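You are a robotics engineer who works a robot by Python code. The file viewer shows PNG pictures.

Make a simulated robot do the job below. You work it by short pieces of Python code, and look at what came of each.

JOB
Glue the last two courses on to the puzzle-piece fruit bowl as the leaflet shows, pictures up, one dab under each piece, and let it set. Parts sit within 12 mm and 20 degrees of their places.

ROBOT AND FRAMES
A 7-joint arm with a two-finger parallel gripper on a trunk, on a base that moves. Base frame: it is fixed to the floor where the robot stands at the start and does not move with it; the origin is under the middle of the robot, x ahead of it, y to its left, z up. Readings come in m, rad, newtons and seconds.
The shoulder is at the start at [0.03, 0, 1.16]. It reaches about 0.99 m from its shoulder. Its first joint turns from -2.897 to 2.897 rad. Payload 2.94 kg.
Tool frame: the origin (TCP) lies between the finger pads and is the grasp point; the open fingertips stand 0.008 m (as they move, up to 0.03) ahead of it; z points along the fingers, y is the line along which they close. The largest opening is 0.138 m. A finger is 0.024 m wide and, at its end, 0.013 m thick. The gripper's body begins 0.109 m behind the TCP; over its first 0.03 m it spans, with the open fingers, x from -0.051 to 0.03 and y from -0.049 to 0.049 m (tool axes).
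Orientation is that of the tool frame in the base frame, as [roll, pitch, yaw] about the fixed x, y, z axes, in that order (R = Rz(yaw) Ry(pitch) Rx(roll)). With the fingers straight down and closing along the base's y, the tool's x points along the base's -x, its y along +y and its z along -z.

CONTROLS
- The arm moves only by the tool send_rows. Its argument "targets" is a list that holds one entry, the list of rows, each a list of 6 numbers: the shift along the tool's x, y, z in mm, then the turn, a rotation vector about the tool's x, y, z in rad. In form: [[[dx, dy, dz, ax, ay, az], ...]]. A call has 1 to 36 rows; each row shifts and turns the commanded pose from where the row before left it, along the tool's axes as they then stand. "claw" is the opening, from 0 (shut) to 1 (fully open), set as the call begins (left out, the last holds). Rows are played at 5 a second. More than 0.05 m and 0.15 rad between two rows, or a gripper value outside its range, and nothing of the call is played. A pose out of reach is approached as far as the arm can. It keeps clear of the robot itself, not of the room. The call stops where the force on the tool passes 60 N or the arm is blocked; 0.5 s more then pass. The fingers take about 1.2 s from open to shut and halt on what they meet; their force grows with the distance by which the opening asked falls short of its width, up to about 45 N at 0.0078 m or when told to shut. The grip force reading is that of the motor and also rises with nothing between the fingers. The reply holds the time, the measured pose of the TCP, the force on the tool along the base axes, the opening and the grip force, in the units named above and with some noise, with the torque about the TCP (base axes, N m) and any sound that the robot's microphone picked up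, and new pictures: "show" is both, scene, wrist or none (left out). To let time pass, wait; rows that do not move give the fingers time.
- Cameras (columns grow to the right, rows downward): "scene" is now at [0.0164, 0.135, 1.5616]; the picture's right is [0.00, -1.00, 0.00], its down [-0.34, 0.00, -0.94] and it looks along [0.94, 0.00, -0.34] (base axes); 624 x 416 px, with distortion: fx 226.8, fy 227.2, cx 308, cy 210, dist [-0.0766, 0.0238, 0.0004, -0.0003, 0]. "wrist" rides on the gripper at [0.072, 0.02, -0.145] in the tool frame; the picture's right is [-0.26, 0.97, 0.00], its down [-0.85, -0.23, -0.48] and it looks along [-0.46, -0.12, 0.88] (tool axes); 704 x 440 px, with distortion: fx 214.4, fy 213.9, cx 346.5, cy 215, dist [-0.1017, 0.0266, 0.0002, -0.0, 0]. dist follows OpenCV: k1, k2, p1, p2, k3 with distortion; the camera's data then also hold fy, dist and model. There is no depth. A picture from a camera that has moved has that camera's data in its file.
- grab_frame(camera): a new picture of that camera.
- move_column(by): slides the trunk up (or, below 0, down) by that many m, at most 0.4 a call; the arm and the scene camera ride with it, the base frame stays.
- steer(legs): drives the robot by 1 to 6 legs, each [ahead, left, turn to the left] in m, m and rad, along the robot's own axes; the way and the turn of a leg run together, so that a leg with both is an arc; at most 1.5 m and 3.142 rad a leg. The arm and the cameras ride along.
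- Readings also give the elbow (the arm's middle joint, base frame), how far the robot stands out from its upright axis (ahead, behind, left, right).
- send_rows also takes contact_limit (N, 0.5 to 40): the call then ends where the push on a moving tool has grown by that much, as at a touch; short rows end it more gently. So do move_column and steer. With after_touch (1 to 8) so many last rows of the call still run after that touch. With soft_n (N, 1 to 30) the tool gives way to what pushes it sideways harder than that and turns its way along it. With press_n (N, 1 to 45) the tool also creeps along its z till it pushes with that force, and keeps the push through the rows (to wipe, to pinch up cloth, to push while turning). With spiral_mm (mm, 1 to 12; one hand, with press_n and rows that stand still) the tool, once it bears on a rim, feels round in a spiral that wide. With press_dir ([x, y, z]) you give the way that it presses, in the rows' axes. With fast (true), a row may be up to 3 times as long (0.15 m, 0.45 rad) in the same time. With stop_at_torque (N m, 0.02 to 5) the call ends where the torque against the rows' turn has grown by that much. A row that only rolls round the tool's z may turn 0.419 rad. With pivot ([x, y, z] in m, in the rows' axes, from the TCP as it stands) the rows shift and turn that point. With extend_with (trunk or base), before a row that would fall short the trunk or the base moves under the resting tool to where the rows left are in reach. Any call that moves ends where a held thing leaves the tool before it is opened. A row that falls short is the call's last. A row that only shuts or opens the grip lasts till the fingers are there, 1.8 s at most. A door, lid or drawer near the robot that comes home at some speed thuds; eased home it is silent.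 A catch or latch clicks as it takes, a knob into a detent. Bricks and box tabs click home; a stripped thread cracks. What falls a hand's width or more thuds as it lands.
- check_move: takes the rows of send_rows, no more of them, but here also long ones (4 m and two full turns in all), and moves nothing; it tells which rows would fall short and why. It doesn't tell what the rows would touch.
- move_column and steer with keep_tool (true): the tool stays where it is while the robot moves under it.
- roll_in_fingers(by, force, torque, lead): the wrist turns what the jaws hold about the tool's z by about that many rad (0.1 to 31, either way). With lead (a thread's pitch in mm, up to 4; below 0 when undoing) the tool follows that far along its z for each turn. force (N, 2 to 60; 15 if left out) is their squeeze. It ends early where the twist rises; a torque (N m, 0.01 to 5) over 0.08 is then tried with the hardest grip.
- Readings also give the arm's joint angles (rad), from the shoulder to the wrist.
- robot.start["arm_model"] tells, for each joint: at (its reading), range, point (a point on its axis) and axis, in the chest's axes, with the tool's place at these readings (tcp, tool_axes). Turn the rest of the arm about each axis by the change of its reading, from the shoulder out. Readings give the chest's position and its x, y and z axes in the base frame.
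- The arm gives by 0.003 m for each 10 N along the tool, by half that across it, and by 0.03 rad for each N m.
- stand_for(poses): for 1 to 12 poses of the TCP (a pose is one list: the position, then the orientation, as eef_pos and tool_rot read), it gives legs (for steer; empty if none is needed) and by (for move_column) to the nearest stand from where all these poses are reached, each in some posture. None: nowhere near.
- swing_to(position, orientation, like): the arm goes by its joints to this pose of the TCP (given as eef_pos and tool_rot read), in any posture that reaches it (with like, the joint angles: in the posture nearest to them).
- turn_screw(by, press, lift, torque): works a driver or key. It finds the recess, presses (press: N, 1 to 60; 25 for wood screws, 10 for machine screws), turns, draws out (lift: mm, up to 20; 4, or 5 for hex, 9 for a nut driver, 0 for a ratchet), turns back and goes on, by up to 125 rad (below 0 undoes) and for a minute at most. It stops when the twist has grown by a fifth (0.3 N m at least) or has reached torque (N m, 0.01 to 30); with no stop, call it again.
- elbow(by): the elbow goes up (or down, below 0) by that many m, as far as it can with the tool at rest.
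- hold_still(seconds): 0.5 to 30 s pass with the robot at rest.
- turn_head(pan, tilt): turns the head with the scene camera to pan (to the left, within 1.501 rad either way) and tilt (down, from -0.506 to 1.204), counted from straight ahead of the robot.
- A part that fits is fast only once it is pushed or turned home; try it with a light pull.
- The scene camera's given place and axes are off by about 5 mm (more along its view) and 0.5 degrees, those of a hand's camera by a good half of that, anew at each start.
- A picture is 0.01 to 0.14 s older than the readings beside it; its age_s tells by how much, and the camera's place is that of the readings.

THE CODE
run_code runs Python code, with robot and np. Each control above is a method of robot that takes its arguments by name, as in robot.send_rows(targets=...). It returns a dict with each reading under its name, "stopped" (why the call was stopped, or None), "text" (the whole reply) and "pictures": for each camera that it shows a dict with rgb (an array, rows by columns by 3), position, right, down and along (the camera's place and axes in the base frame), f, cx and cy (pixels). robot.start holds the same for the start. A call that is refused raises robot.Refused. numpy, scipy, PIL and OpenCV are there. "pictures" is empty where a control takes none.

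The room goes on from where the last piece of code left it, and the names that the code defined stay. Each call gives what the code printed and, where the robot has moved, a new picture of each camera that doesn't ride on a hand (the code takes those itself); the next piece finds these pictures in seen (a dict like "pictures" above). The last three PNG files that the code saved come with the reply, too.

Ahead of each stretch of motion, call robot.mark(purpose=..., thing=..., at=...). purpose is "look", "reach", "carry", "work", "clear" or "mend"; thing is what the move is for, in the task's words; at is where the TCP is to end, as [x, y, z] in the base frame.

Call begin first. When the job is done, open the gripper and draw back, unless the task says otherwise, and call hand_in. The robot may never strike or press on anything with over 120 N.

Request:
begin()

```text
The code runs in /workdir/runs/start0.
time_s: 0.0
eef_pos: [0.3352, -0.1075, 1.1332]
tool_rot: [3.142, 0.0, 3.141]
ft_force: [-0.1, 0.3, 0.4]
moment: [0.03, -0.01, -0.04]
finger_gap: 0.1379
grip_force: 0.0
joint angles: [0.3, -0.115, -0.038, 2.122, -0.005, 1.133, -0.337]
elbow: [0.0222, 0.0024, 1.5232]
trunk travel left (down, up): [-0.38, 0.073]
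robot x, y, heading: [0.0013, -0.0002, -0.0]
stands out: [0.387, 0.283, 0.283, 0.283]
chest position: [-0.0003, 0.0, 1.1602]
chest axes: [[1.0, 0.0, 0.0], [0.0, 1.0, 0.0], [0.0, 0.0, 1.0]]
head pan, tilt: [0.0, 0.351]
at 0 s; pictures: scene
```

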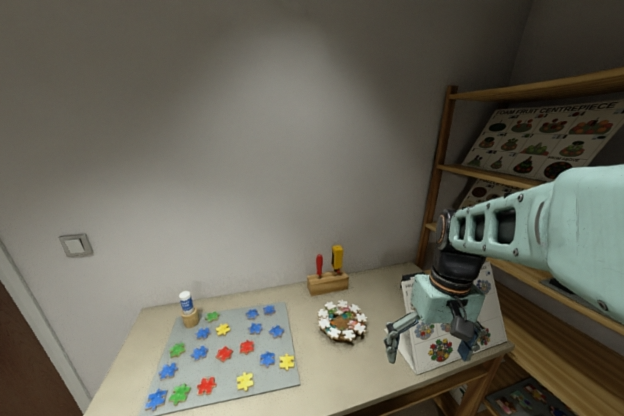

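```python
import json, cv2
from PIL import Image
print(robot.start.keys())
for k,v in robot.start.items():
    if k not in('pictures',): print(k, v)
p=robot.start['pictures']
for c in p: print(c,{k:v for k,v in p[c].items() if k!='rgb'})
r=robot.grab_frame(camera='wrist')
print(r['text']); w=r['pictures']['wrist']
print({k:v for k,v in w.items() if k!='rgb'})
Image.fromarray(w['rgb']).resize((1408,880),Image.LANCZOS).save('w0.png')
Image.fromarray(p['scene']['rgb']).resize((1872,1248),Image.LANCZOS).save('s0.png')
```

```text
dict_keys(['stopped', 'text', 'time_s', 'eef_pos', 'tool_rot', 'ft_force', 'moment', 'finger_gap', 'grip_force', 'joint angles', 'elbow', 'trunk travel left (down, up)', 'robot x, y, heading', 'stands out', 'chest position', 'chest axes', 'head pan, tilt', 'pictures', 'arm_model'])
stopped None
text time_s: 0.0
eef_pos: [0.3352, -0.1075, 1.1332]
tool_rot: [3.142, 0.0, 3.141]
ft_force: [-0.1, 0.3, 0.4]
moment: [0.03, -0.01, -0.04]
finger_gap: 0.1379
grip_force: 0.0
joint angles: [0.3, -0.115, -0.038, 2.122, -0.005, 1.133, -0.337]
elbow: [0.0222, 0.0024, 1.5232]
trunk travel left (down, up): [-0.38, 0.073]
robot x, y, heading: [0.0013, -0.0002, -0.0]
stands out: [0.387, 0.283, 0.283, 0.283]
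chest position: [-0.0003, 0.0, 1.1602]
chest axes: [[1.0, 0.0, 0.0], [0.0, 1.0, 0.0], [0.0, 0.0, 1.0]]
head pan, tilt: [0.0, 0.351]
time_s 0.0
eef_pos [0.3352, -0.1075, 1.1332]
tool_rot [3.142, 0.0, 3.141]
ft_force [-0.1, 0.3, 0.4]
moment [0.03, -0.01, -0.04]
finger_gap 0.1379
grip_force 0.0
joint angles [0.3, -0.115, -0.038, 2.122, -0.005, 1.133, -0.337]
elbow [0.0222, 0.0024, 1.5232]
trunk travel left (down, up) [-0.38, 0.073]
robot x, y, heading [0.0013, -0.0002, -0.0]
stands out [0.387, 0.283, 0.283, 0.283]
chest position [-0.0003, 0.0, 1.1602]
chest axes [[1.0, 0.0, 0.0], [0.0, 1.0, 0.0], [0.0, 0.0, 1.0]]
head pan, tilt [0.0, 0.351]
arm_model {'at': [0.30002, -0.11484, -0.03822, 2.12302, -0.00489, 1.13307, -0.33598], 'range': [[-2.86234, 2.86234], [-1.46608, 2.05949], [-2.56563, 2.56563], [0.03491, 2.56563], [-2.86234, 2.86234], [-2.00713, 2.00713], [-3.00197, 3.00197]], 'point': [[0.03, 0.0, -0.14], [0.03, 0.0, 0.0], [0.0182, 0.0037, 0.1073], [0.0227, 0.0009, 0.3615], [0.1321, -0.0375, 0.3451], [0.3356, -0.1085, 0.2442], [0.3356, -0.1086, 0.1742]], 'axis': [[0.0, 0.0, -1.0], [0.2956, 0.9553, 0.0], [-0.1094, 0.0339, 0.9934], [0.3316, 0.9434, 0.0044], [0.8551, -0.2986, -0.4238], [0.3297, 0.9441, 0.0], [0.0001, 0.0, -1.0]], 'slides': [False, False, False, False, False, False, False], 'tcp': [0.3356, -0.1086, -0.0278], 'tool_axes': [[-1.0, 0.0, -0.0001], [0.0, 1.0, 0.0], [0.0001, 0.0, -1.0]]}
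scene {'position': array([0.0164, 0.135 , 1.5616]), 'right': array([ 0., -1.,  0.]), 'down': array([-0.3429,  0.    , -0.9394]), 'along': array([ 0.9394,  0.    , -0.3429]), 'f': 226.8, 'cx': 308.0, 'cy': 210.0, 'fy': 227.2, 'dist': array([-0.0766,  0.0238,  0.0004, -0.0003,  0.    ]), 'model': 'radial', 'age_s': 0.08}
wrist {'position': array([ 0.2627, -0.0894,  1.2775]), 'right': array([ 0.2614,  0.9653, -0.    ]), 'down': array([ 0.8486, -0.2298,  0.4764]), 'along': array([ 0.4598, -0.1245, -0.8792]), 'f': 214.4, 'cx': 346.5, 'cy': 215.0, 'fy': 213.9, 'dist': array([-0.1017,  0.0266,  0.0002, -0.    ,  0.    ]), 'model': 'radial', 'age_s': 0.093}
taken
{'position': array([ 0.2627, -0.0894,  1.2775]), 'right': array([ 0.2614,  0.9653, -0.    ]), 'down': array([ 0.8486, -0.2298,  0.4764]), 'along': array([ 0.4598, -0.1245, -0.8792]), 'f': 214.4, 'cx': 346.5, 'cy': 215.0, 'fy': 213.9, 'dist': array([-0.1017,  0.0266,  0.0002, -0.    ,  0.    ]), 'model': 'radial', 'age_s': 0.093}
at 0 s; pictures: w0.png, s0.png
```

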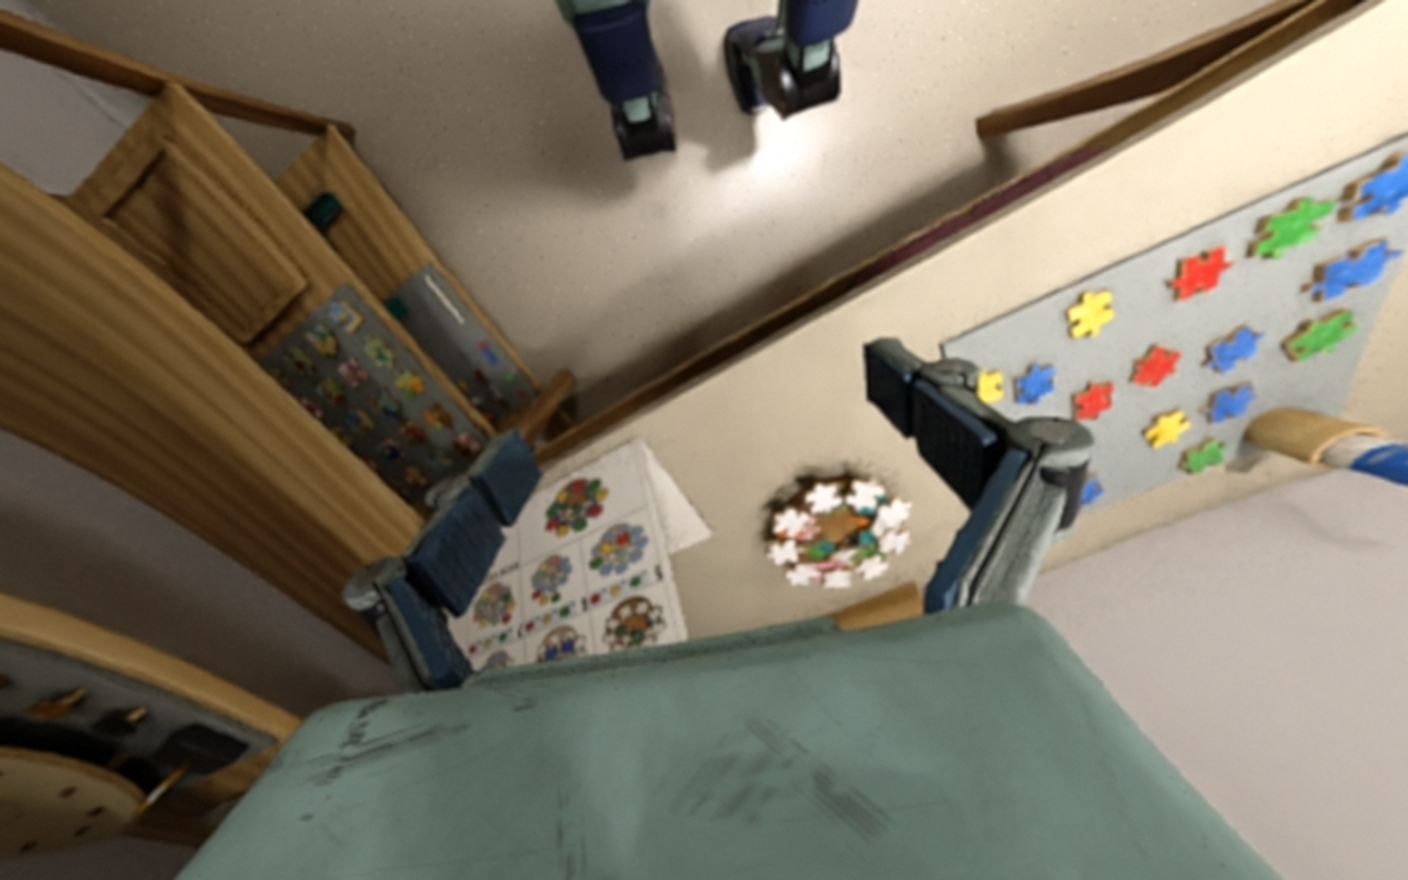

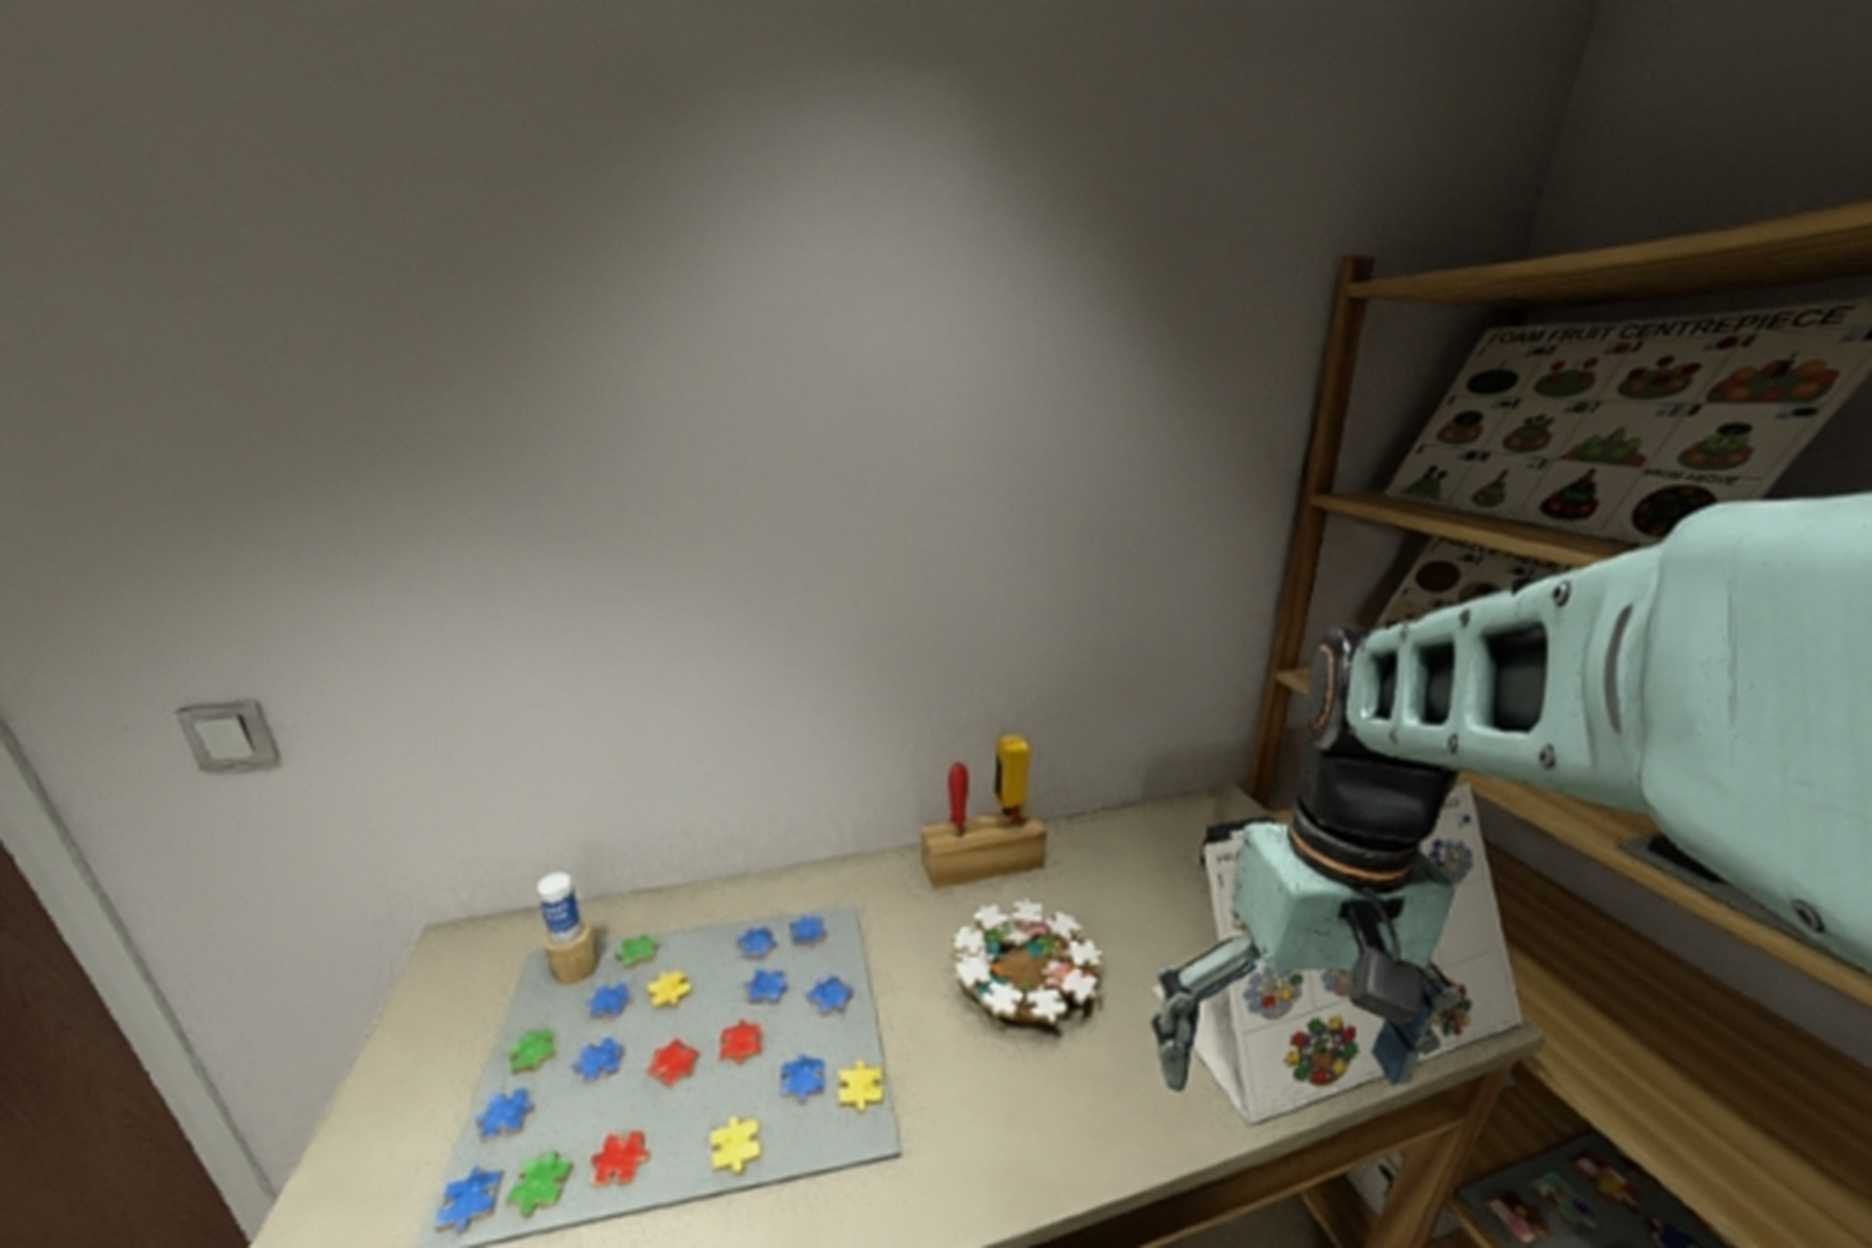

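```python
from scipy.spatial.transform import Rotation as Rot
np.set_printoptions(precision=4,suppress=True,linewidth=150)
def KD(c): return np.array([[c['f'],0,c['cx']],[0,c['fy'],c['cy']],[0,0,1.]]),np.array(c['dist'],float)
def Rc(c):
    M=np.array([c['right'],c['down'],c['along']],float).T
    U,_,Vt=np.linalg.svd(M); return U@Vt
def ray(c,uv):
    K,D=KD(c); uv=np.array(uv,float).reshape(-1,1,2)
    n=cv2.undistortPointsIter(uv,K,D,None,None,(cv2.TERM_CRITERIA_COUNT|cv2.TERM_CRITERIA_EPS,100,1e-9)).reshape(-1,2)
    d=np.c_[n,np.ones(len(n))]@Rc(c).T
    return d/np.linalg.norm(d,axis=1,keepdims=True)
def proj(c,P):
    P=np.array(P,float).reshape(-1,3); q=(P-c['position'])@Rc(c)
    x=q[:,0]/q[:,2]; y=q[:,1]/q[:,2]; k1,k2,p1,p2,k3=c['dist']; r2=x*x+y*y
    s=1+k1*r2+k2*r2*r2+k3*r2**3
    xd=x*s+2*p1*x*y+p2*(r2+2*x*x); yd=y*s+p1*(r2+2*y*y)+2*p2*x*y
    return np.c_[c['f']*xd+c['cx'],c['fy']*yd+c['cy']]
def onz(c,uv,z):
    d=ray(c,uv); t=(z-c['position'][2])/d[:,2]; return c['position']+d*t[:,None]
def tri(obs):
    A=np.zeros((3,3));b=np.zeros(3);L=[]
    for c,uv in obs:
        d=ray(c,uv)[0]; M=np.eye(3)-np.outer(d,d); A+=M; b+=M@c['position']; L.append((M,c['position']))
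    P=np.linalg.solve(A,b); return P,[round(float(np.linalg.norm(M@(P-o))),4) for M,o in L]
def avg(cam,n=6):
    fs=[robot.grab_frame(camera=cam)['pictures'][cam] for _ in range(n)]
    c=dict(fs[-1]); c['rgb']=np.mean([f['rgb'].astype(np.float32) for f in fs],0).round().astype(np.uint8)
    for k in('position','right','down','along'): c[k]=np.mean([f[k] for f in fs],0)
    return c
def crop(c,x0,y0,x1,y1,s,name,grid=False):
    im=Image.fromarray(c['rgb'][y0:y1,x0:x1]).resize(((x1-x0)*s,(y1-y0)*s),Image.BICUBIC); im.save(name); return im
S0=avg('scene'); W0=avg('wrist')
def s3(u,v): return ((u+.5)/3-.5,(v+.5)/3-.5)
def w2(u,v): return ((u+.5)/2-.5,(v+.5)/2-.5)
for n,a,b in [('yel',(735,1143),(1090,314)),('red',(620,1157),(1200,273)),('grn',(540,1182),(1292,228)),('blu',(803,1077),(1035,384)),('red2',(741,1040),(1094,401)),('red3',(673,1061),(1156,366)),('yel2',(669,988),(1167,428)),('grn2',(636,949),(1203,456)),('matcorner',(899,1156),(941,345)),('bowl',(1027,958),(840,532)),('leafcorner',(1251,1122),(641,440))]:
    print(n,*tri([(S0,s3(*a)),(W0,w2(*b))]))
crop(S0,130,230,530,416,4,'s0c.png'); crop(W0,200,200,480,350,5,'w0c.png')
```

```text
yel [0.4859 0.3391 0.8013] [0.0031, 0.0031]
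red [0.4667 0.4565 0.8042] [0.0031, 0.0031]
grn [0.4412 0.5291 0.8044] [0.0024, 0.0024]
blu [0.562  0.2777 0.8034] [0.003, 0.003]
red2 [0.6087 0.3625 0.8041] [0.0034, 0.0034]
red3 [0.5784 0.4378 0.8032] [0.0038, 0.0038]
yel2 [0.6837 0.4791 0.8035] [0.0048, 0.0048]
grn2 [0.7553 0.5534 0.7982] [0.0049, 0.0049]
matcorner [0.4847 0.1626 0.7874] [0.0013, 0.0013]
bowl [ 0.6991 -0.0007  0.8442] [0.0057, 0.0057]
leafcorner [ 0.5007 -0.2222  0.8135] [0.0006, 0.0006]
at 0 s; pictures: s0c.png, w0c.png
```

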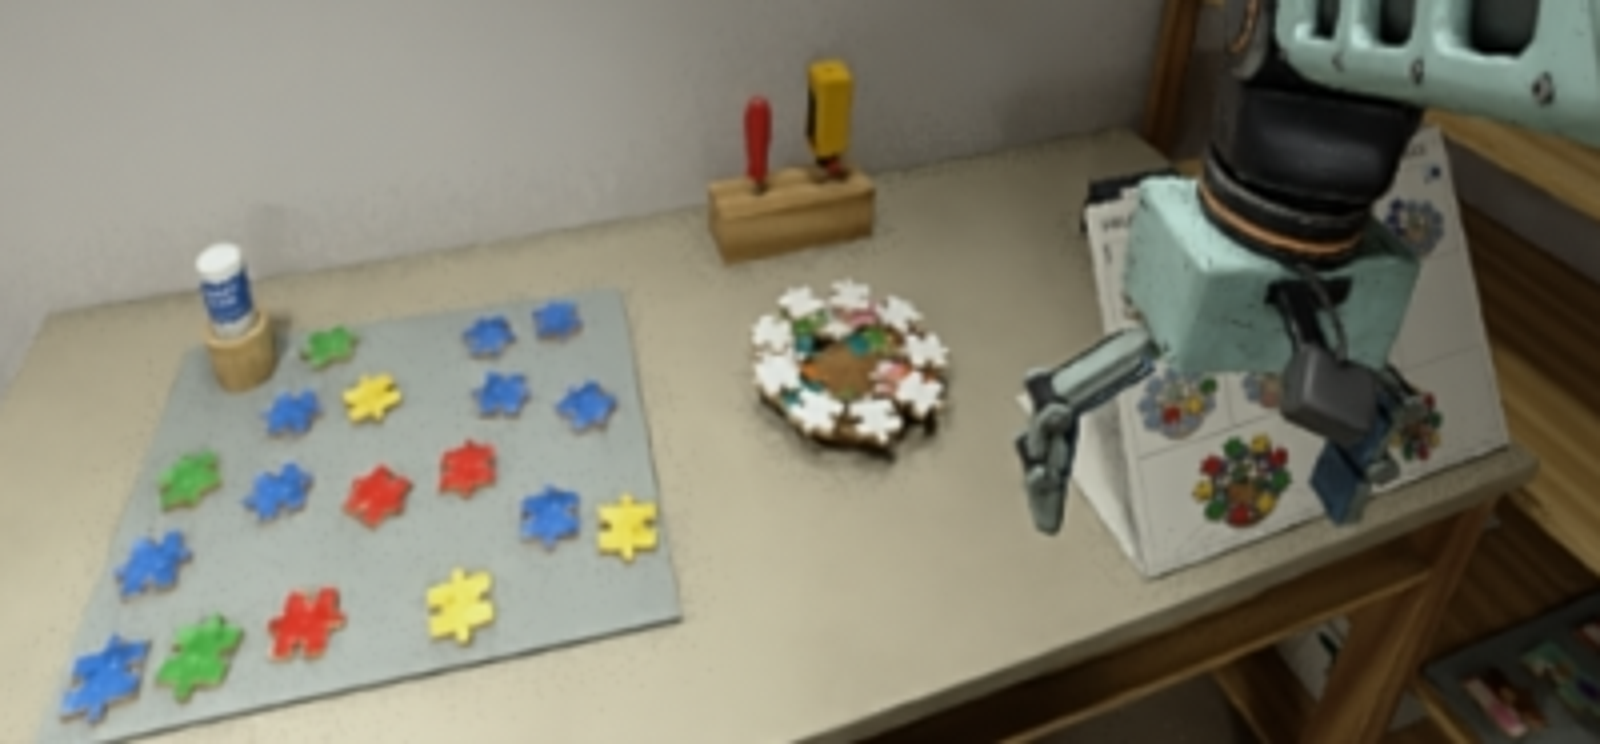

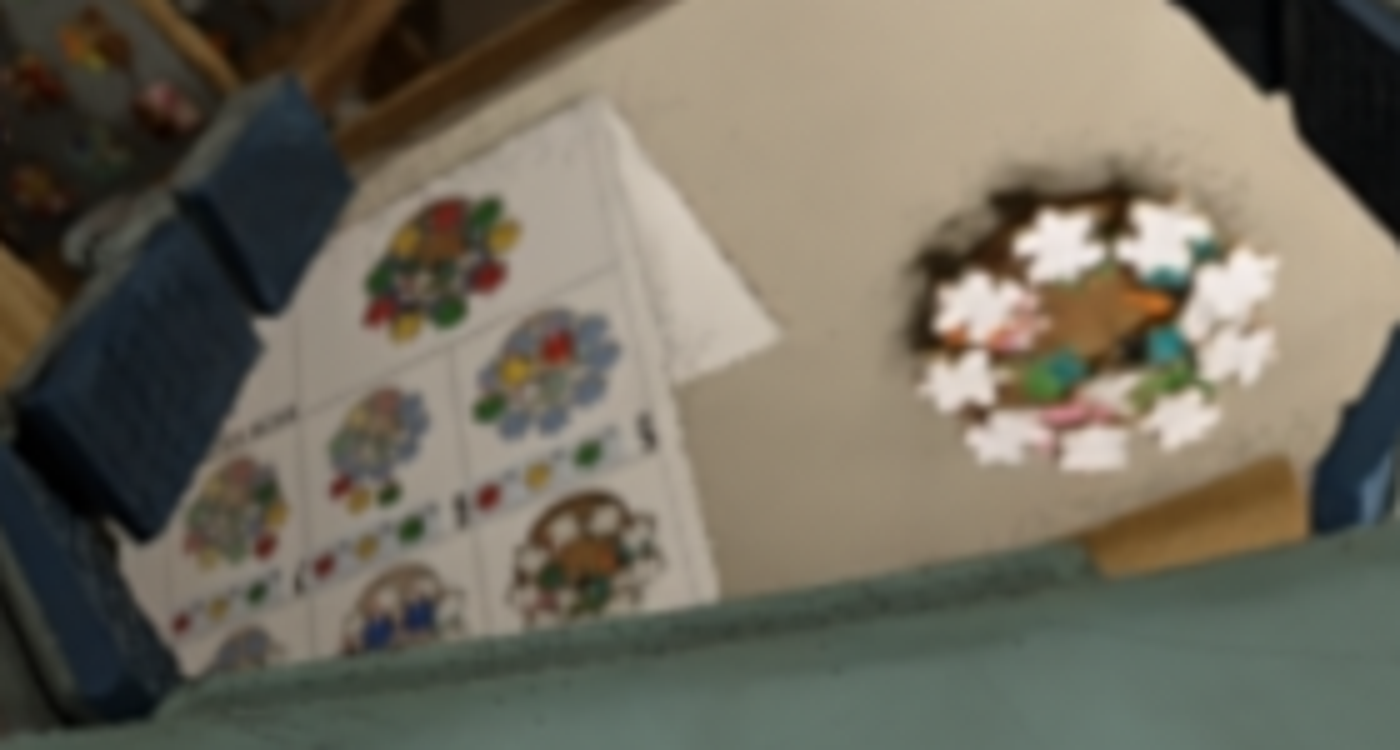

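```python
for n,a,z in [('tab front1',(985,1247),.79),('tab frontR',(1543,1040),.79),('tab backR',(1240,787),.79),('tab backL',(428,927),.79),('tab left',(252,1247),.79),('leafBL',(1251,1122),.795),('leafBR',(1520,1025),.795),('leaf back',(1158,990),.79),('matFR',(899,1156),.79),('matBR',(855,908),.79),('matBL',(530,950),.79),('matFL',(420,1247),.79),('holder',(574,968),.79),('block',(932,886),.79),('block',(1045,866),.79),('bowl',(1027,958),.84)]:
    print(n,onz(S0,s3(*a),z))
for n,a,z in [('edge',(545,462),.79),('edge',(1370,0),.79),('edge',(900,275),.79)]:
    print(n,onz(W0,w2(*a),z))
# top-down ortho
def ortho(c,x0,x1,y0,y1,z,res=0.001,interp=cv2.INTER_CUBIC):
    xs=np.arange(x1,x0,-res); ys=np.arange(y1,y0,-res)
    X,Y=np.meshgrid(xs,ys,indexing='ij'); P=np.c_[X.ravel(),Y.ravel(),np.full(X.size,z)]
    uv=proj(c,P).astype(np.float32); q=(P-c['position'])@Rc(c)
    bad=(q[:,2]<0.01)|(np.hypot(q[:,0],q[:,1])>2.6*q[:,2]); uv[bad]=-50
    return cv2.remap(c['rgb'],uv[:,0].reshape(X.shape),uv[:,1].reshape(X.shape),interp)
a=ortho(S0,0.0,1.1,-0.8,0.9,0.795,0.00125); b=ortho(W0,0.0,1.1,-0.8,0.9,0.795,0.00125)
Image.fromarray(a).save('o1.png'); Image.fromarray(b).save('o2.png')
```

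```text
tab front1 [[0.3995 0.0769 0.79  ]]
tab frontR [[ 0.6067 -0.6568  0.79  ]]
tab backR [[ 1.1961 -0.5133  0.79  ]]
tab backL [[0.8019 0.9014 0.79  ]]
tab left [[0.3962 0.7859 0.79  ]]
leafBL [[ 0.5121 -0.2313  0.795 ]]
leafBR [[ 0.6245 -0.64    0.795 ]]
leaf back [[ 0.6993 -0.1842  0.79  ]]
matFR [[0.4846 0.1629 0.79  ]]
matBR [[0.8608 0.2452 0.79  ]]
matBL [[0.7628 0.7167 0.79  ]]
matFL [[0.3941 0.6239 0.79  ]]
holder [[0.7322 0.6352 0.79  ]]
block [[0.9117 0.1235 0.79  ]]
block [[ 0.9601 -0.0703  0.79  ]]
bowl [[ 0.7111 -0.0025  0.84  ]]
edge [[ 0.512  -0.3669  0.79  ]]
edge [[0.266  0.5031 0.79  ]]
edge [[0.3872 0.1152 0.79  ]]
at 0 s; pictures: o1.png, o2.png
```

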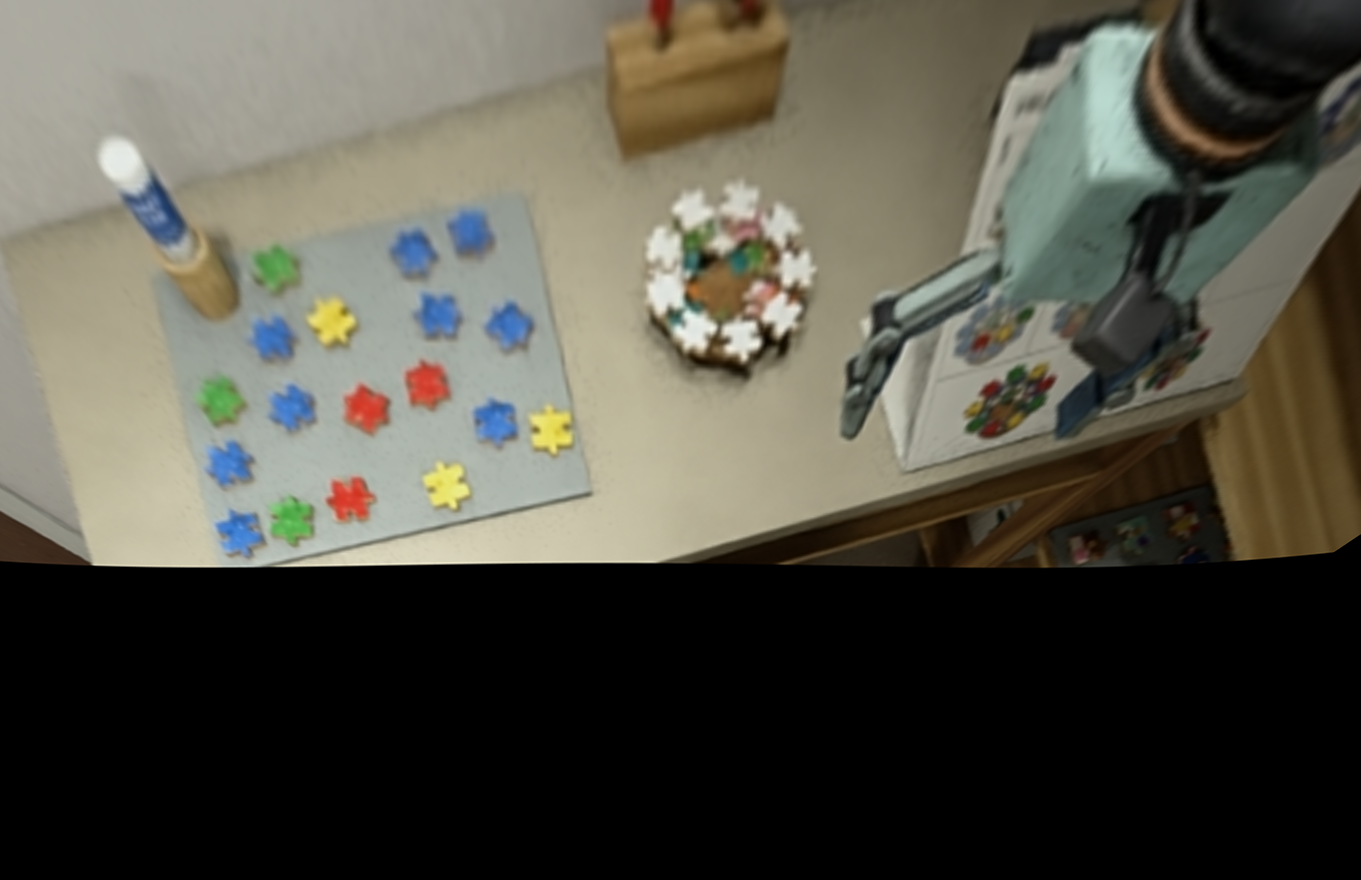

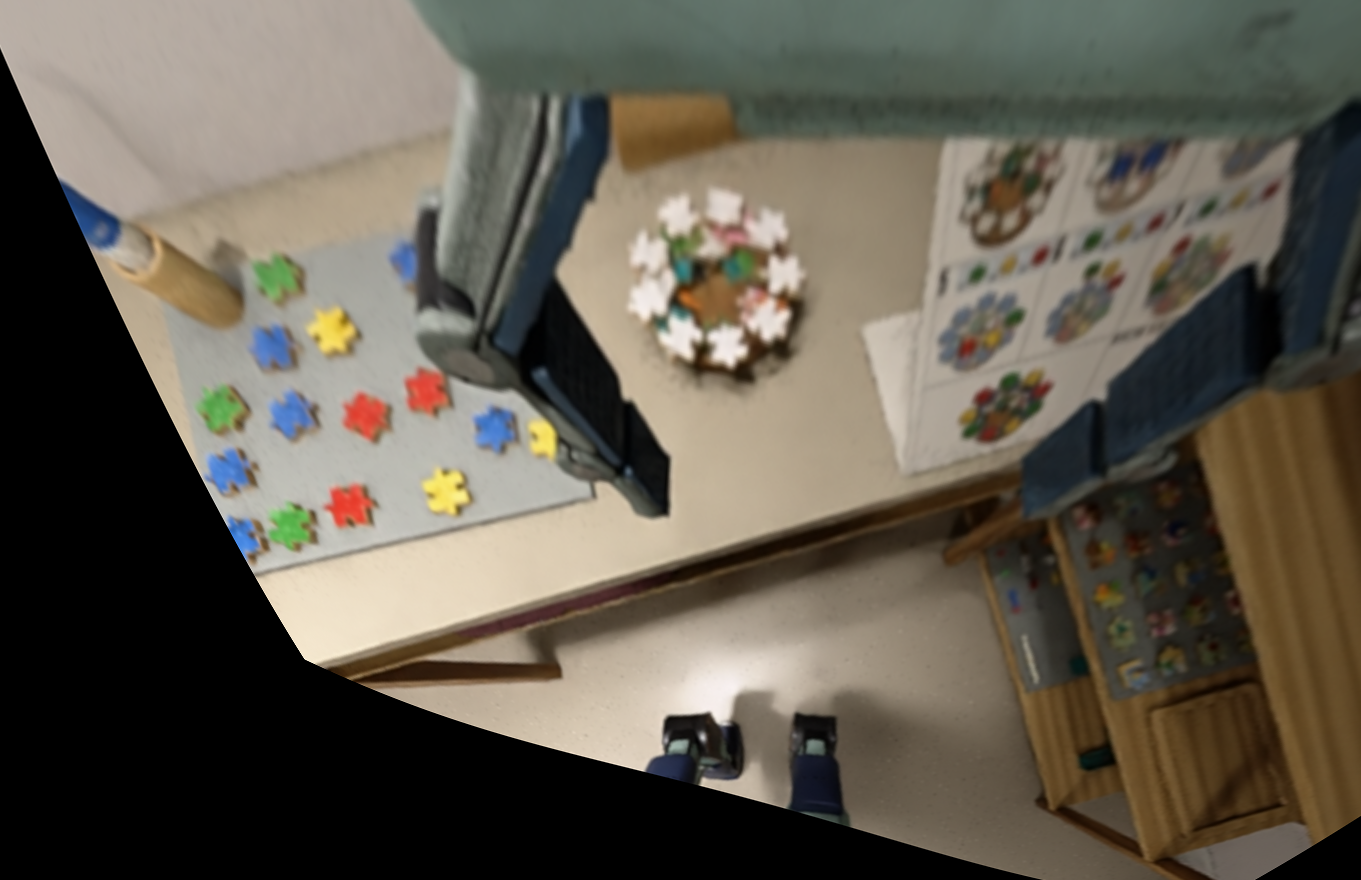

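```python
from scipy.optimize import least_squares
TH=np.radians(15.4); U=np.array([np.cos(TH),np.sin(TH),0]); V=np.array([-np.sin(TH),np.cos(TH),0]); Z=np.array([0,0,1.])
obs=np.array([s3(1251,1122),s3(1520,1025),s3(1470,786),s3(1204,845)])
def leaf(p):
    x,y,th,w,h,sl=p; u=np.array([np.cos(th),np.sin(th),0]); v=np.array([-np.sin(th),np.cos(th),0]); up=u*np.cos(sl)+Z*np.sin(sl)
    o=np.array([x,y,0.797]); return np.array([o,o-v*w,o-v*w+up*h,o+up*h])
s=least_squares(lambda p:(proj(S0,leaf(p))-obs).ravel(),[.51,-.23,TH,.42,.3,1.]); print(s.x,np.degrees(s.x[[2,5]]),s.fun); LF=leaf(s.x); print(LF)
print('feet',onz(W0,[w2(645,155),w2(805,110),w2(745,100)],0.0))
print('shelf post', onz(W0,[w2(345,135)],0.0))
# robot state + motion helpers
ST=dict(robot.start)
def Rof(rpy): return Rot.from_euler('xyz',rpy).as_matrix()
def rpyof(R): return Rot.from_matrix(R).as_euler('xyz')
R0=Rof(ST['tool_rot']); P0=np.array(ST['eef_pos'])
CAMP=R0.T@(W0['position']-P0); CAMR=R0.T@Rc(W0); print(CAMP,CAMR)
def camat(p,R):
    c={k:W0[k] for k in('f','fy','cx','cy','dist')}; M=R@CAMR
    c.update(position=p+R@CAMP,right=M[:,0],down=M[:,1],along=M[:,2]); return c
def Rdown(yaw,tilt=0.,tdir=None):
    # yaw=0: as at start (camera on the robot's side); tilt leans the fingers towards azimuth tdir (default yaw)
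    R=Rot.from_euler('z',yaw).as_matrix()@np.diag([-1.,1,-1])
    if tdir is None: tdir=yaw
    ax=np.array([np.sin(tdir),-np.cos(tdir),0]); return Rot.from_rotvec(ax*tilt).as_matrix()@R
print(Rdown(0,0.5))
n=np.cross(LF[1]-LF[0],LF[3]-LF[0]); n/=np.linalg.norm(n); print('normal',n)
LFN=n; LFC=LF.mean(0)
def preview(p,R,polys,name):
    c=camat(p,R); im=W0['rgb'].copy()
    for Pp in polys:
        pts=np.concatenate([np.linspace(Pp[i],Pp[(i+1)%len(Pp)],20) for i in range(len(Pp))])
        cv2.polylines(im,[proj(c,pts).round().astype(np.int32)],True,(255,0,255),1)
    return im
def panels(LF):
    a=LF[1]-LF[0]; b=LF[3]-LF[0]; out=[LF]
    for j in range(3):
        for i in range(4):
            out.append(np.array([LF[0]+a*(i+k)/4+b*(j+l)*.3 for k,l in((0,0),(1,0),(1,1),(0,1))]))
    return out
ims=[]
for d,off,tilt in[(0.26,0.0,0.9),(0.24,0.04,0.75),(0.22,0.06,0.6),(0.28,0.06,0.7)]:
    R=Rdown(TH+0.26,tilt,TH); up=(LF[3]-LF[0])/np.linalg.norm(LF[3]-LF[0])
    cp=LFC+n*d+up*off; p=cp-R@CAMP; print(p,'clear',(p-LFC)@n)
    ims.append(preview(p,R,panels(LF),''))
Image.fromarray(np.vstack([np.hstack(ims[:2]),np.hstack(ims[2:])])).save('pv.png')
```

```text
[ 0.5106 -0.229   0.2677  0.4254  0.3078  1.0579] [15.3358 60.6151] [-0.3759  0.059   0.2639 -0.0574 -0.3025 -0.0295  0.4067  0.0136]
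[[ 0.5106 -0.229   0.797 ]
 [ 0.6231 -0.6392  0.797 ]
 [ 0.7687 -0.5993  1.0652]
 [ 0.6562 -0.189   1.0652]]
feet [[ 0.112  -0.1788  0.    ]
 [ 0.1167  0.2408  0.    ]
 [ 0.0587  0.0987  0.    ]]
shelf post [[-0.1675 -0.9253  0.    ]]
[ 0.0725  0.018  -0.1443] [[-0.2608 -0.8488 -0.4599]
 [ 0.9654 -0.2295 -0.1239]
 [-0.0004 -0.4763  0.8793]]
[[-0.8776  0.      0.4794]
 [ 0.      1.      0.    ]
 [-0.4794  0.     -0.8776]]
normal [-0.8403 -0.2304  0.4907]
[ 0.5746 -0.4305  1.0275] clear 0.10574120529256056
[ 0.6041 -0.4224  1.029 ] clear 0.0798408834519151
[ 0.6209 -0.4178  1.0144] clear 0.057537417428143514
[ 0.5772 -0.4298  1.0585] clear 0.11866917510636923
at 0 s; pictures: pv.png
```

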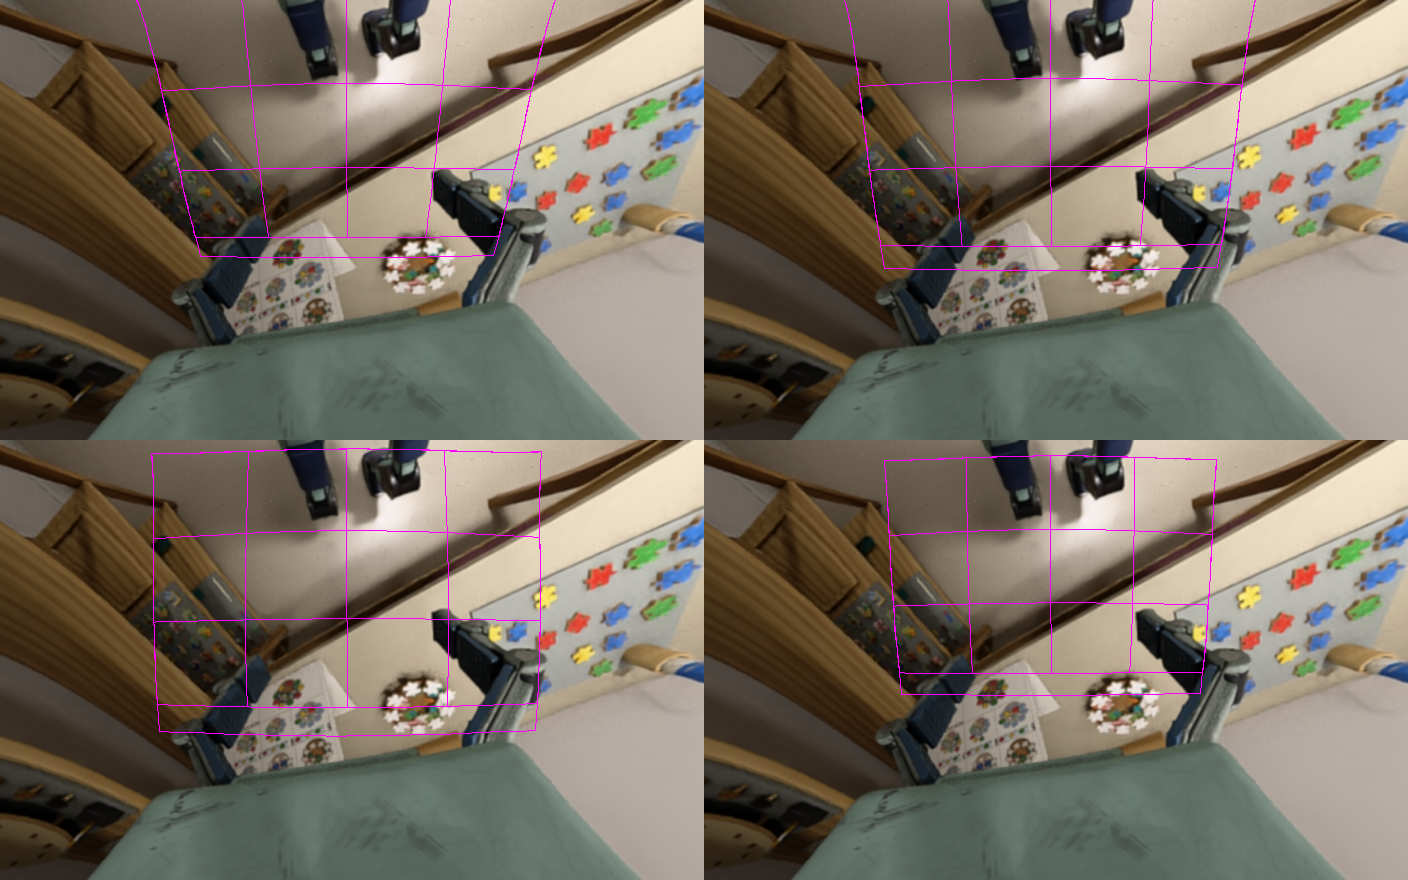

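```python
CAMP=np.array([0.072,0.02,-0.145])
def upd(r):
    global ST
    for k,v in r.items():
        if k!='pictures': ST[k]=v
    return r
def pose(): return np.array(ST['eef_pos'],float),Rof(ST['tool_rot'])
CMD=[np.array([0.3353,-0.1088,1.1324]),Rdown(0)]
def plan(wps,start=None,vmax=0.04,wmax=0.12,blend=0.04,ease=True,nmin=2):
    p0,R0=start if start is not None else CMD
    Ps=[np.array(p0,float)]+[np.array(w[0],float) for w in wps]; Rs=[R0]
    for w in wps: Rs.append(w[1] if w[1] is not None else Rs[-1])
    # dense polyline in 'row units'
    pts=[Ps[0]];rs=[Rs[0]];ds=0.02
    for i in range(len(wps)):
        rv=Rot.from_matrix(Rs[i].T@Rs[i+1]).as_rotvec(); v=wps[i][2] if len(wps[i])>2 else vmax
        L=max(np.linalg.norm(Ps[i+1]-Ps[i])/v,np.linalg.norm(rv)/wmax,1e-3); n=max(1,int(round(L/ds)))
        for t in np.arange(1,n+1)/n: pts.append(Ps[i]+(Ps[i+1]-Ps[i])*t); rs.append(Rs[i]@Rot.from_rotvec(rv*t).as_matrix())
    pts=np.array(pts); q=Rot.from_matrix(np.array(rs)).as_quat()
    for i in range(1,len(q)):
        if q[i]@q[i-1]<0:q[i]*=-1
    X=np.c_[pts,q]
    k=int(1.6/ds) if ease else 1   # box filter: eases the ends and rounds the corners
    X=np.r_[np.repeat(X[:1],k-1,0),X,np.repeat(X[-1:],k-1,0)]
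    cs=np.r_[np.zeros((1,7)),np.cumsum(X,0)]; X=(cs[k:]-cs[:-k])/k
    n=max(nmin,int(np.ceil((len(X)-1)*ds))); idx=np.linspace(0,len(X)-1,n+1)
    Y=np.array([np.interp(idx,np.arange(len(X)),X[:,j]) for j in range(7)]).T
    return [(y[:3],Rot.from_quat(y[3:]).as_matrix()) for y in Y]
def torows(path):
    rows=[]
    for (p,R),(p2,R2) in zip(path[:-1],path[1:]):
        rows.append([float(x) for x in np.r_[R.T@(p2-p)*1000,Rot.from_matrix(R.T@R2).as_rotvec()]])
    return rows
def brief(r):
    print('t',r.get('time_s'),'pos',r.get('eef_pos'),'rot',r.get('tool_rot'),'F',r.get('ft_force'),'gap',r.get('finger_gap'),'grip',r.get('grip_force'),'stopped',r.get('stopped'))
    extra=[l for l in r['text'].split('\n') if not l.startswith(('time_s','eef_pos','tool_rot','ft_force','moment','finger_gap','grip_force','joint angles','elbow','trunk travel','robot x','stands out','chest','head pan'))]
    if extra: print('  ',extra)
def go(wps,claw=None,hold=0,quiet=False,send={},**kw):
    global CMD
    path=plan(wps,**kw); rows=torows(path)+[[0.]*6]*hold
    assert len(rows)<=36,len(rows)
    a=dict(targets=[rows],**send)
    if claw is not None:a['claw']=float(claw)
    r=upd(robot.send_rows(**a))
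    CMD=[path[-1][0].copy(),path[-1][1].copy()]
    p,R=pose(); e=p-CMD[0]; er=Rot.from_matrix(R@CMD[1].T).as_rotvec()
    if not quiet: brief(r); print('   err mm',e*1000,'rad',er,'rows',len(rows))
    if r['stopped'] or np.linalg.norm(e)>0.006: CMD=[p,R]
    return r
def chk(wps,**kw):
    r=robot.check_move(targets=[torows(plan(wps,**kw))]); print(r['text']); return r
up=(LF[3]-LF[0])/np.linalg.norm(LF[3]-LF[0])
RL=Rdown(TH+0.26,0.62,TH); pL=LFC+LFN*0.235+up*0.065-RL@CAMP; print(pL,(pL-LFC)@LFN)
chk([(pL,RL)])
```

```text
[ 0.613  -0.4221  1.0284] 0.0719957969896794
every row is in reach
at 0 s; pictures: scene
```

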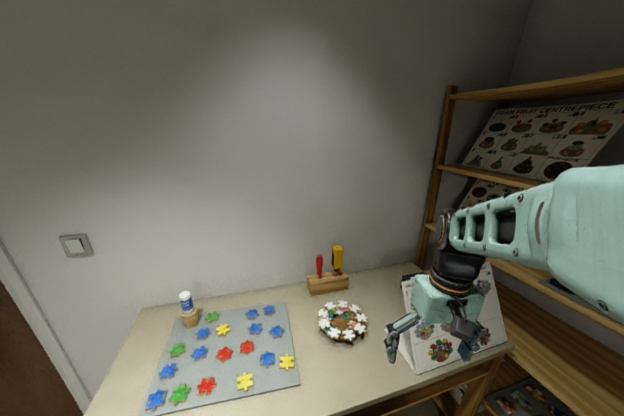

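```python
robot.mark(purpose='look',thing='leaflet',at=[float(x) for x in pL])
go([(pL,RL)])
WL=avg('wrist',10)
def rect(c,a0=-0.02,a1=1.02,b0=-0.02,b1=1.02,res=0.0003,L=None):
    L=LF if L is None else L
    a=L[1]-L[0]; b=L[3]-L[0]; na=int((a1-a0)*np.linalg.norm(a)/res); nb=int((b1-b0)*np.linalg.norm(b)/res)
    A,B=np.meshgrid(np.linspace(a0,a1,na),np.linspace(b1,b0,nb)); P=L[0]+A.reshape(-1,1)*a+B.reshape(-1,1)*b
    uv=proj(c,P).astype(np.float32)
    return cv2.remap(c['rgb'],uv[:,0].reshape(A.shape),uv[:,1].reshape(A.shape),cv2.INTER_LANCZOS4)
Image.fromarray(rect(WL)).save('leaf.png'); Image.fromarray(WL['rgb']).save('wl.png')
```

```text
t 3.1 pos [0.6134, -0.4227, 1.0321] rot [-2.957, 0.593, -2.553] F [0.4, 0.1, -0.1] gap 0.1379 grip 0.0 stopped None
   ["joints allow a turn about the tool's z of: [4.887, -1.92]"]
   err mm [ 0.3712 -0.589   3.6619] rad [-0.0039  0.0013  0.0022] rows 13
at 3 s; pictures: scene, leaf.png, wl.png
```

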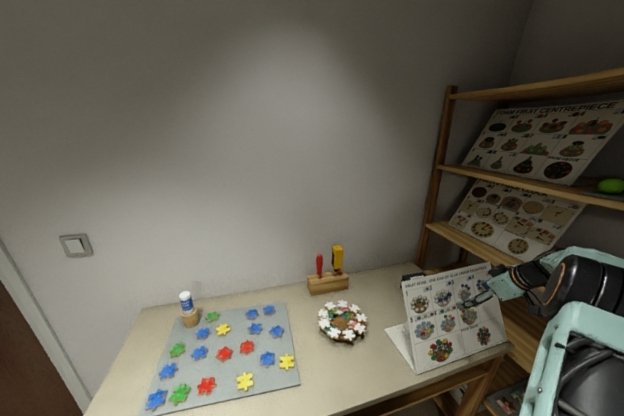

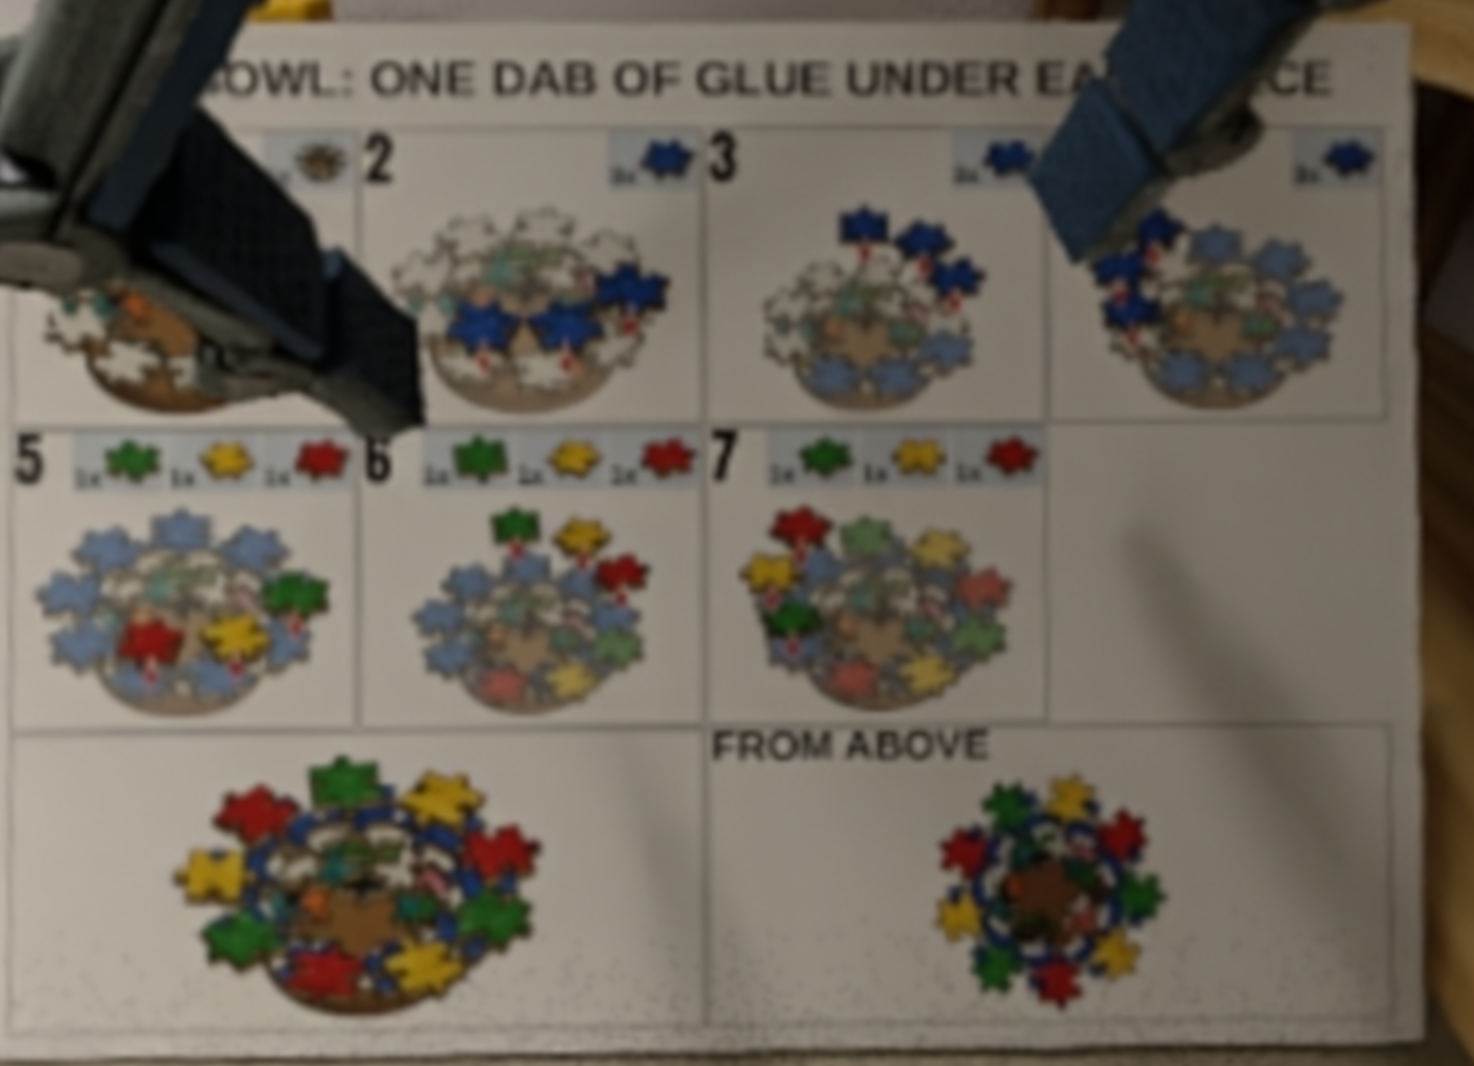

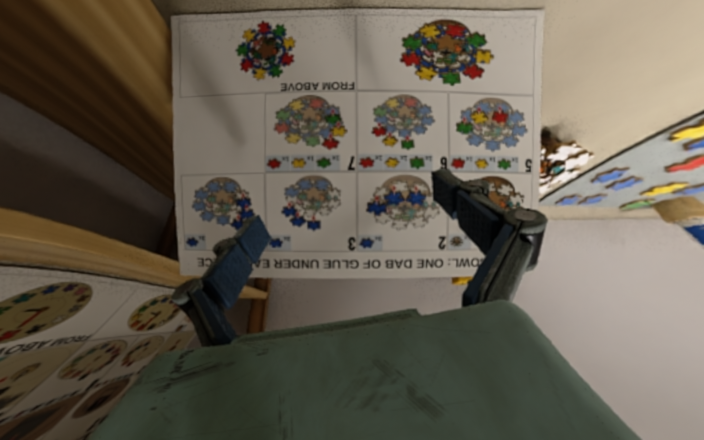

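```python
print(ST['joint angles'],ST['elbow'],ST['chest position'],ST['trunk travel left (down, up)'],ST['stands out'])
def avgf(cam,n=20):
    fs=[robot.grab_frame(camera=cam)['pictures'][cam] for _ in range(n)]
    c=dict(fs[-1]); c['f32']=np.mean([f['rgb'].astype(np.float32) for f in fs],0); c['rgb']=c['f32'].round().astype(np.uint8)
    for k in('position','right','down','along'): c[k]=np.mean([f[k] for f in fs],0)
    c['psd']=np.std([f['position'] for f in fs],0)
    return c
WL=avgf('wrist',16); print(WL['psd'])
def sharp(c,sig=1.0,it=25):
    f=c.get('f32',c['rgb'].astype(np.float32))+1; e=f.copy()
    for _ in range(it): e=e*cv2.GaussianBlur(f/cv2.GaussianBlur(e,(0,0),sig),(0,0),sig)
    d=dict(c); d['rgb']=np.clip(e-1,0,255).astype(np.uint8); return d
WLs=sharp(WL,0.9,25)
def br(im,g=1.5): return np.clip(im.astype(np.float32)*g,0,255).astype(np.uint8)
Image.fromarray(br(np.hstack([rect(WLs,0.08,0.40,0.02,0.31,0.00014),rect(WLs,0.62,0.84,0.02,0.31,0.00014)]))).save('l1.png')
Image.fromarray(br(rect(WLs,0.0,0.75,0.3,0.92,0.0002))).save('l2.png')
```

```text
[0.85, 0.881, 0.052, 1.103, 0.63, 0.946, -1.677] [0.2317, -0.2245, 1.3608] [-0.0003, 0.0, 1.1602] [-0.38, 0.073] [0.664, 0.283, 0.283, 0.518]
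[0. 0. 0.]
at 3 s; pictures: l1.png, l2.png
```

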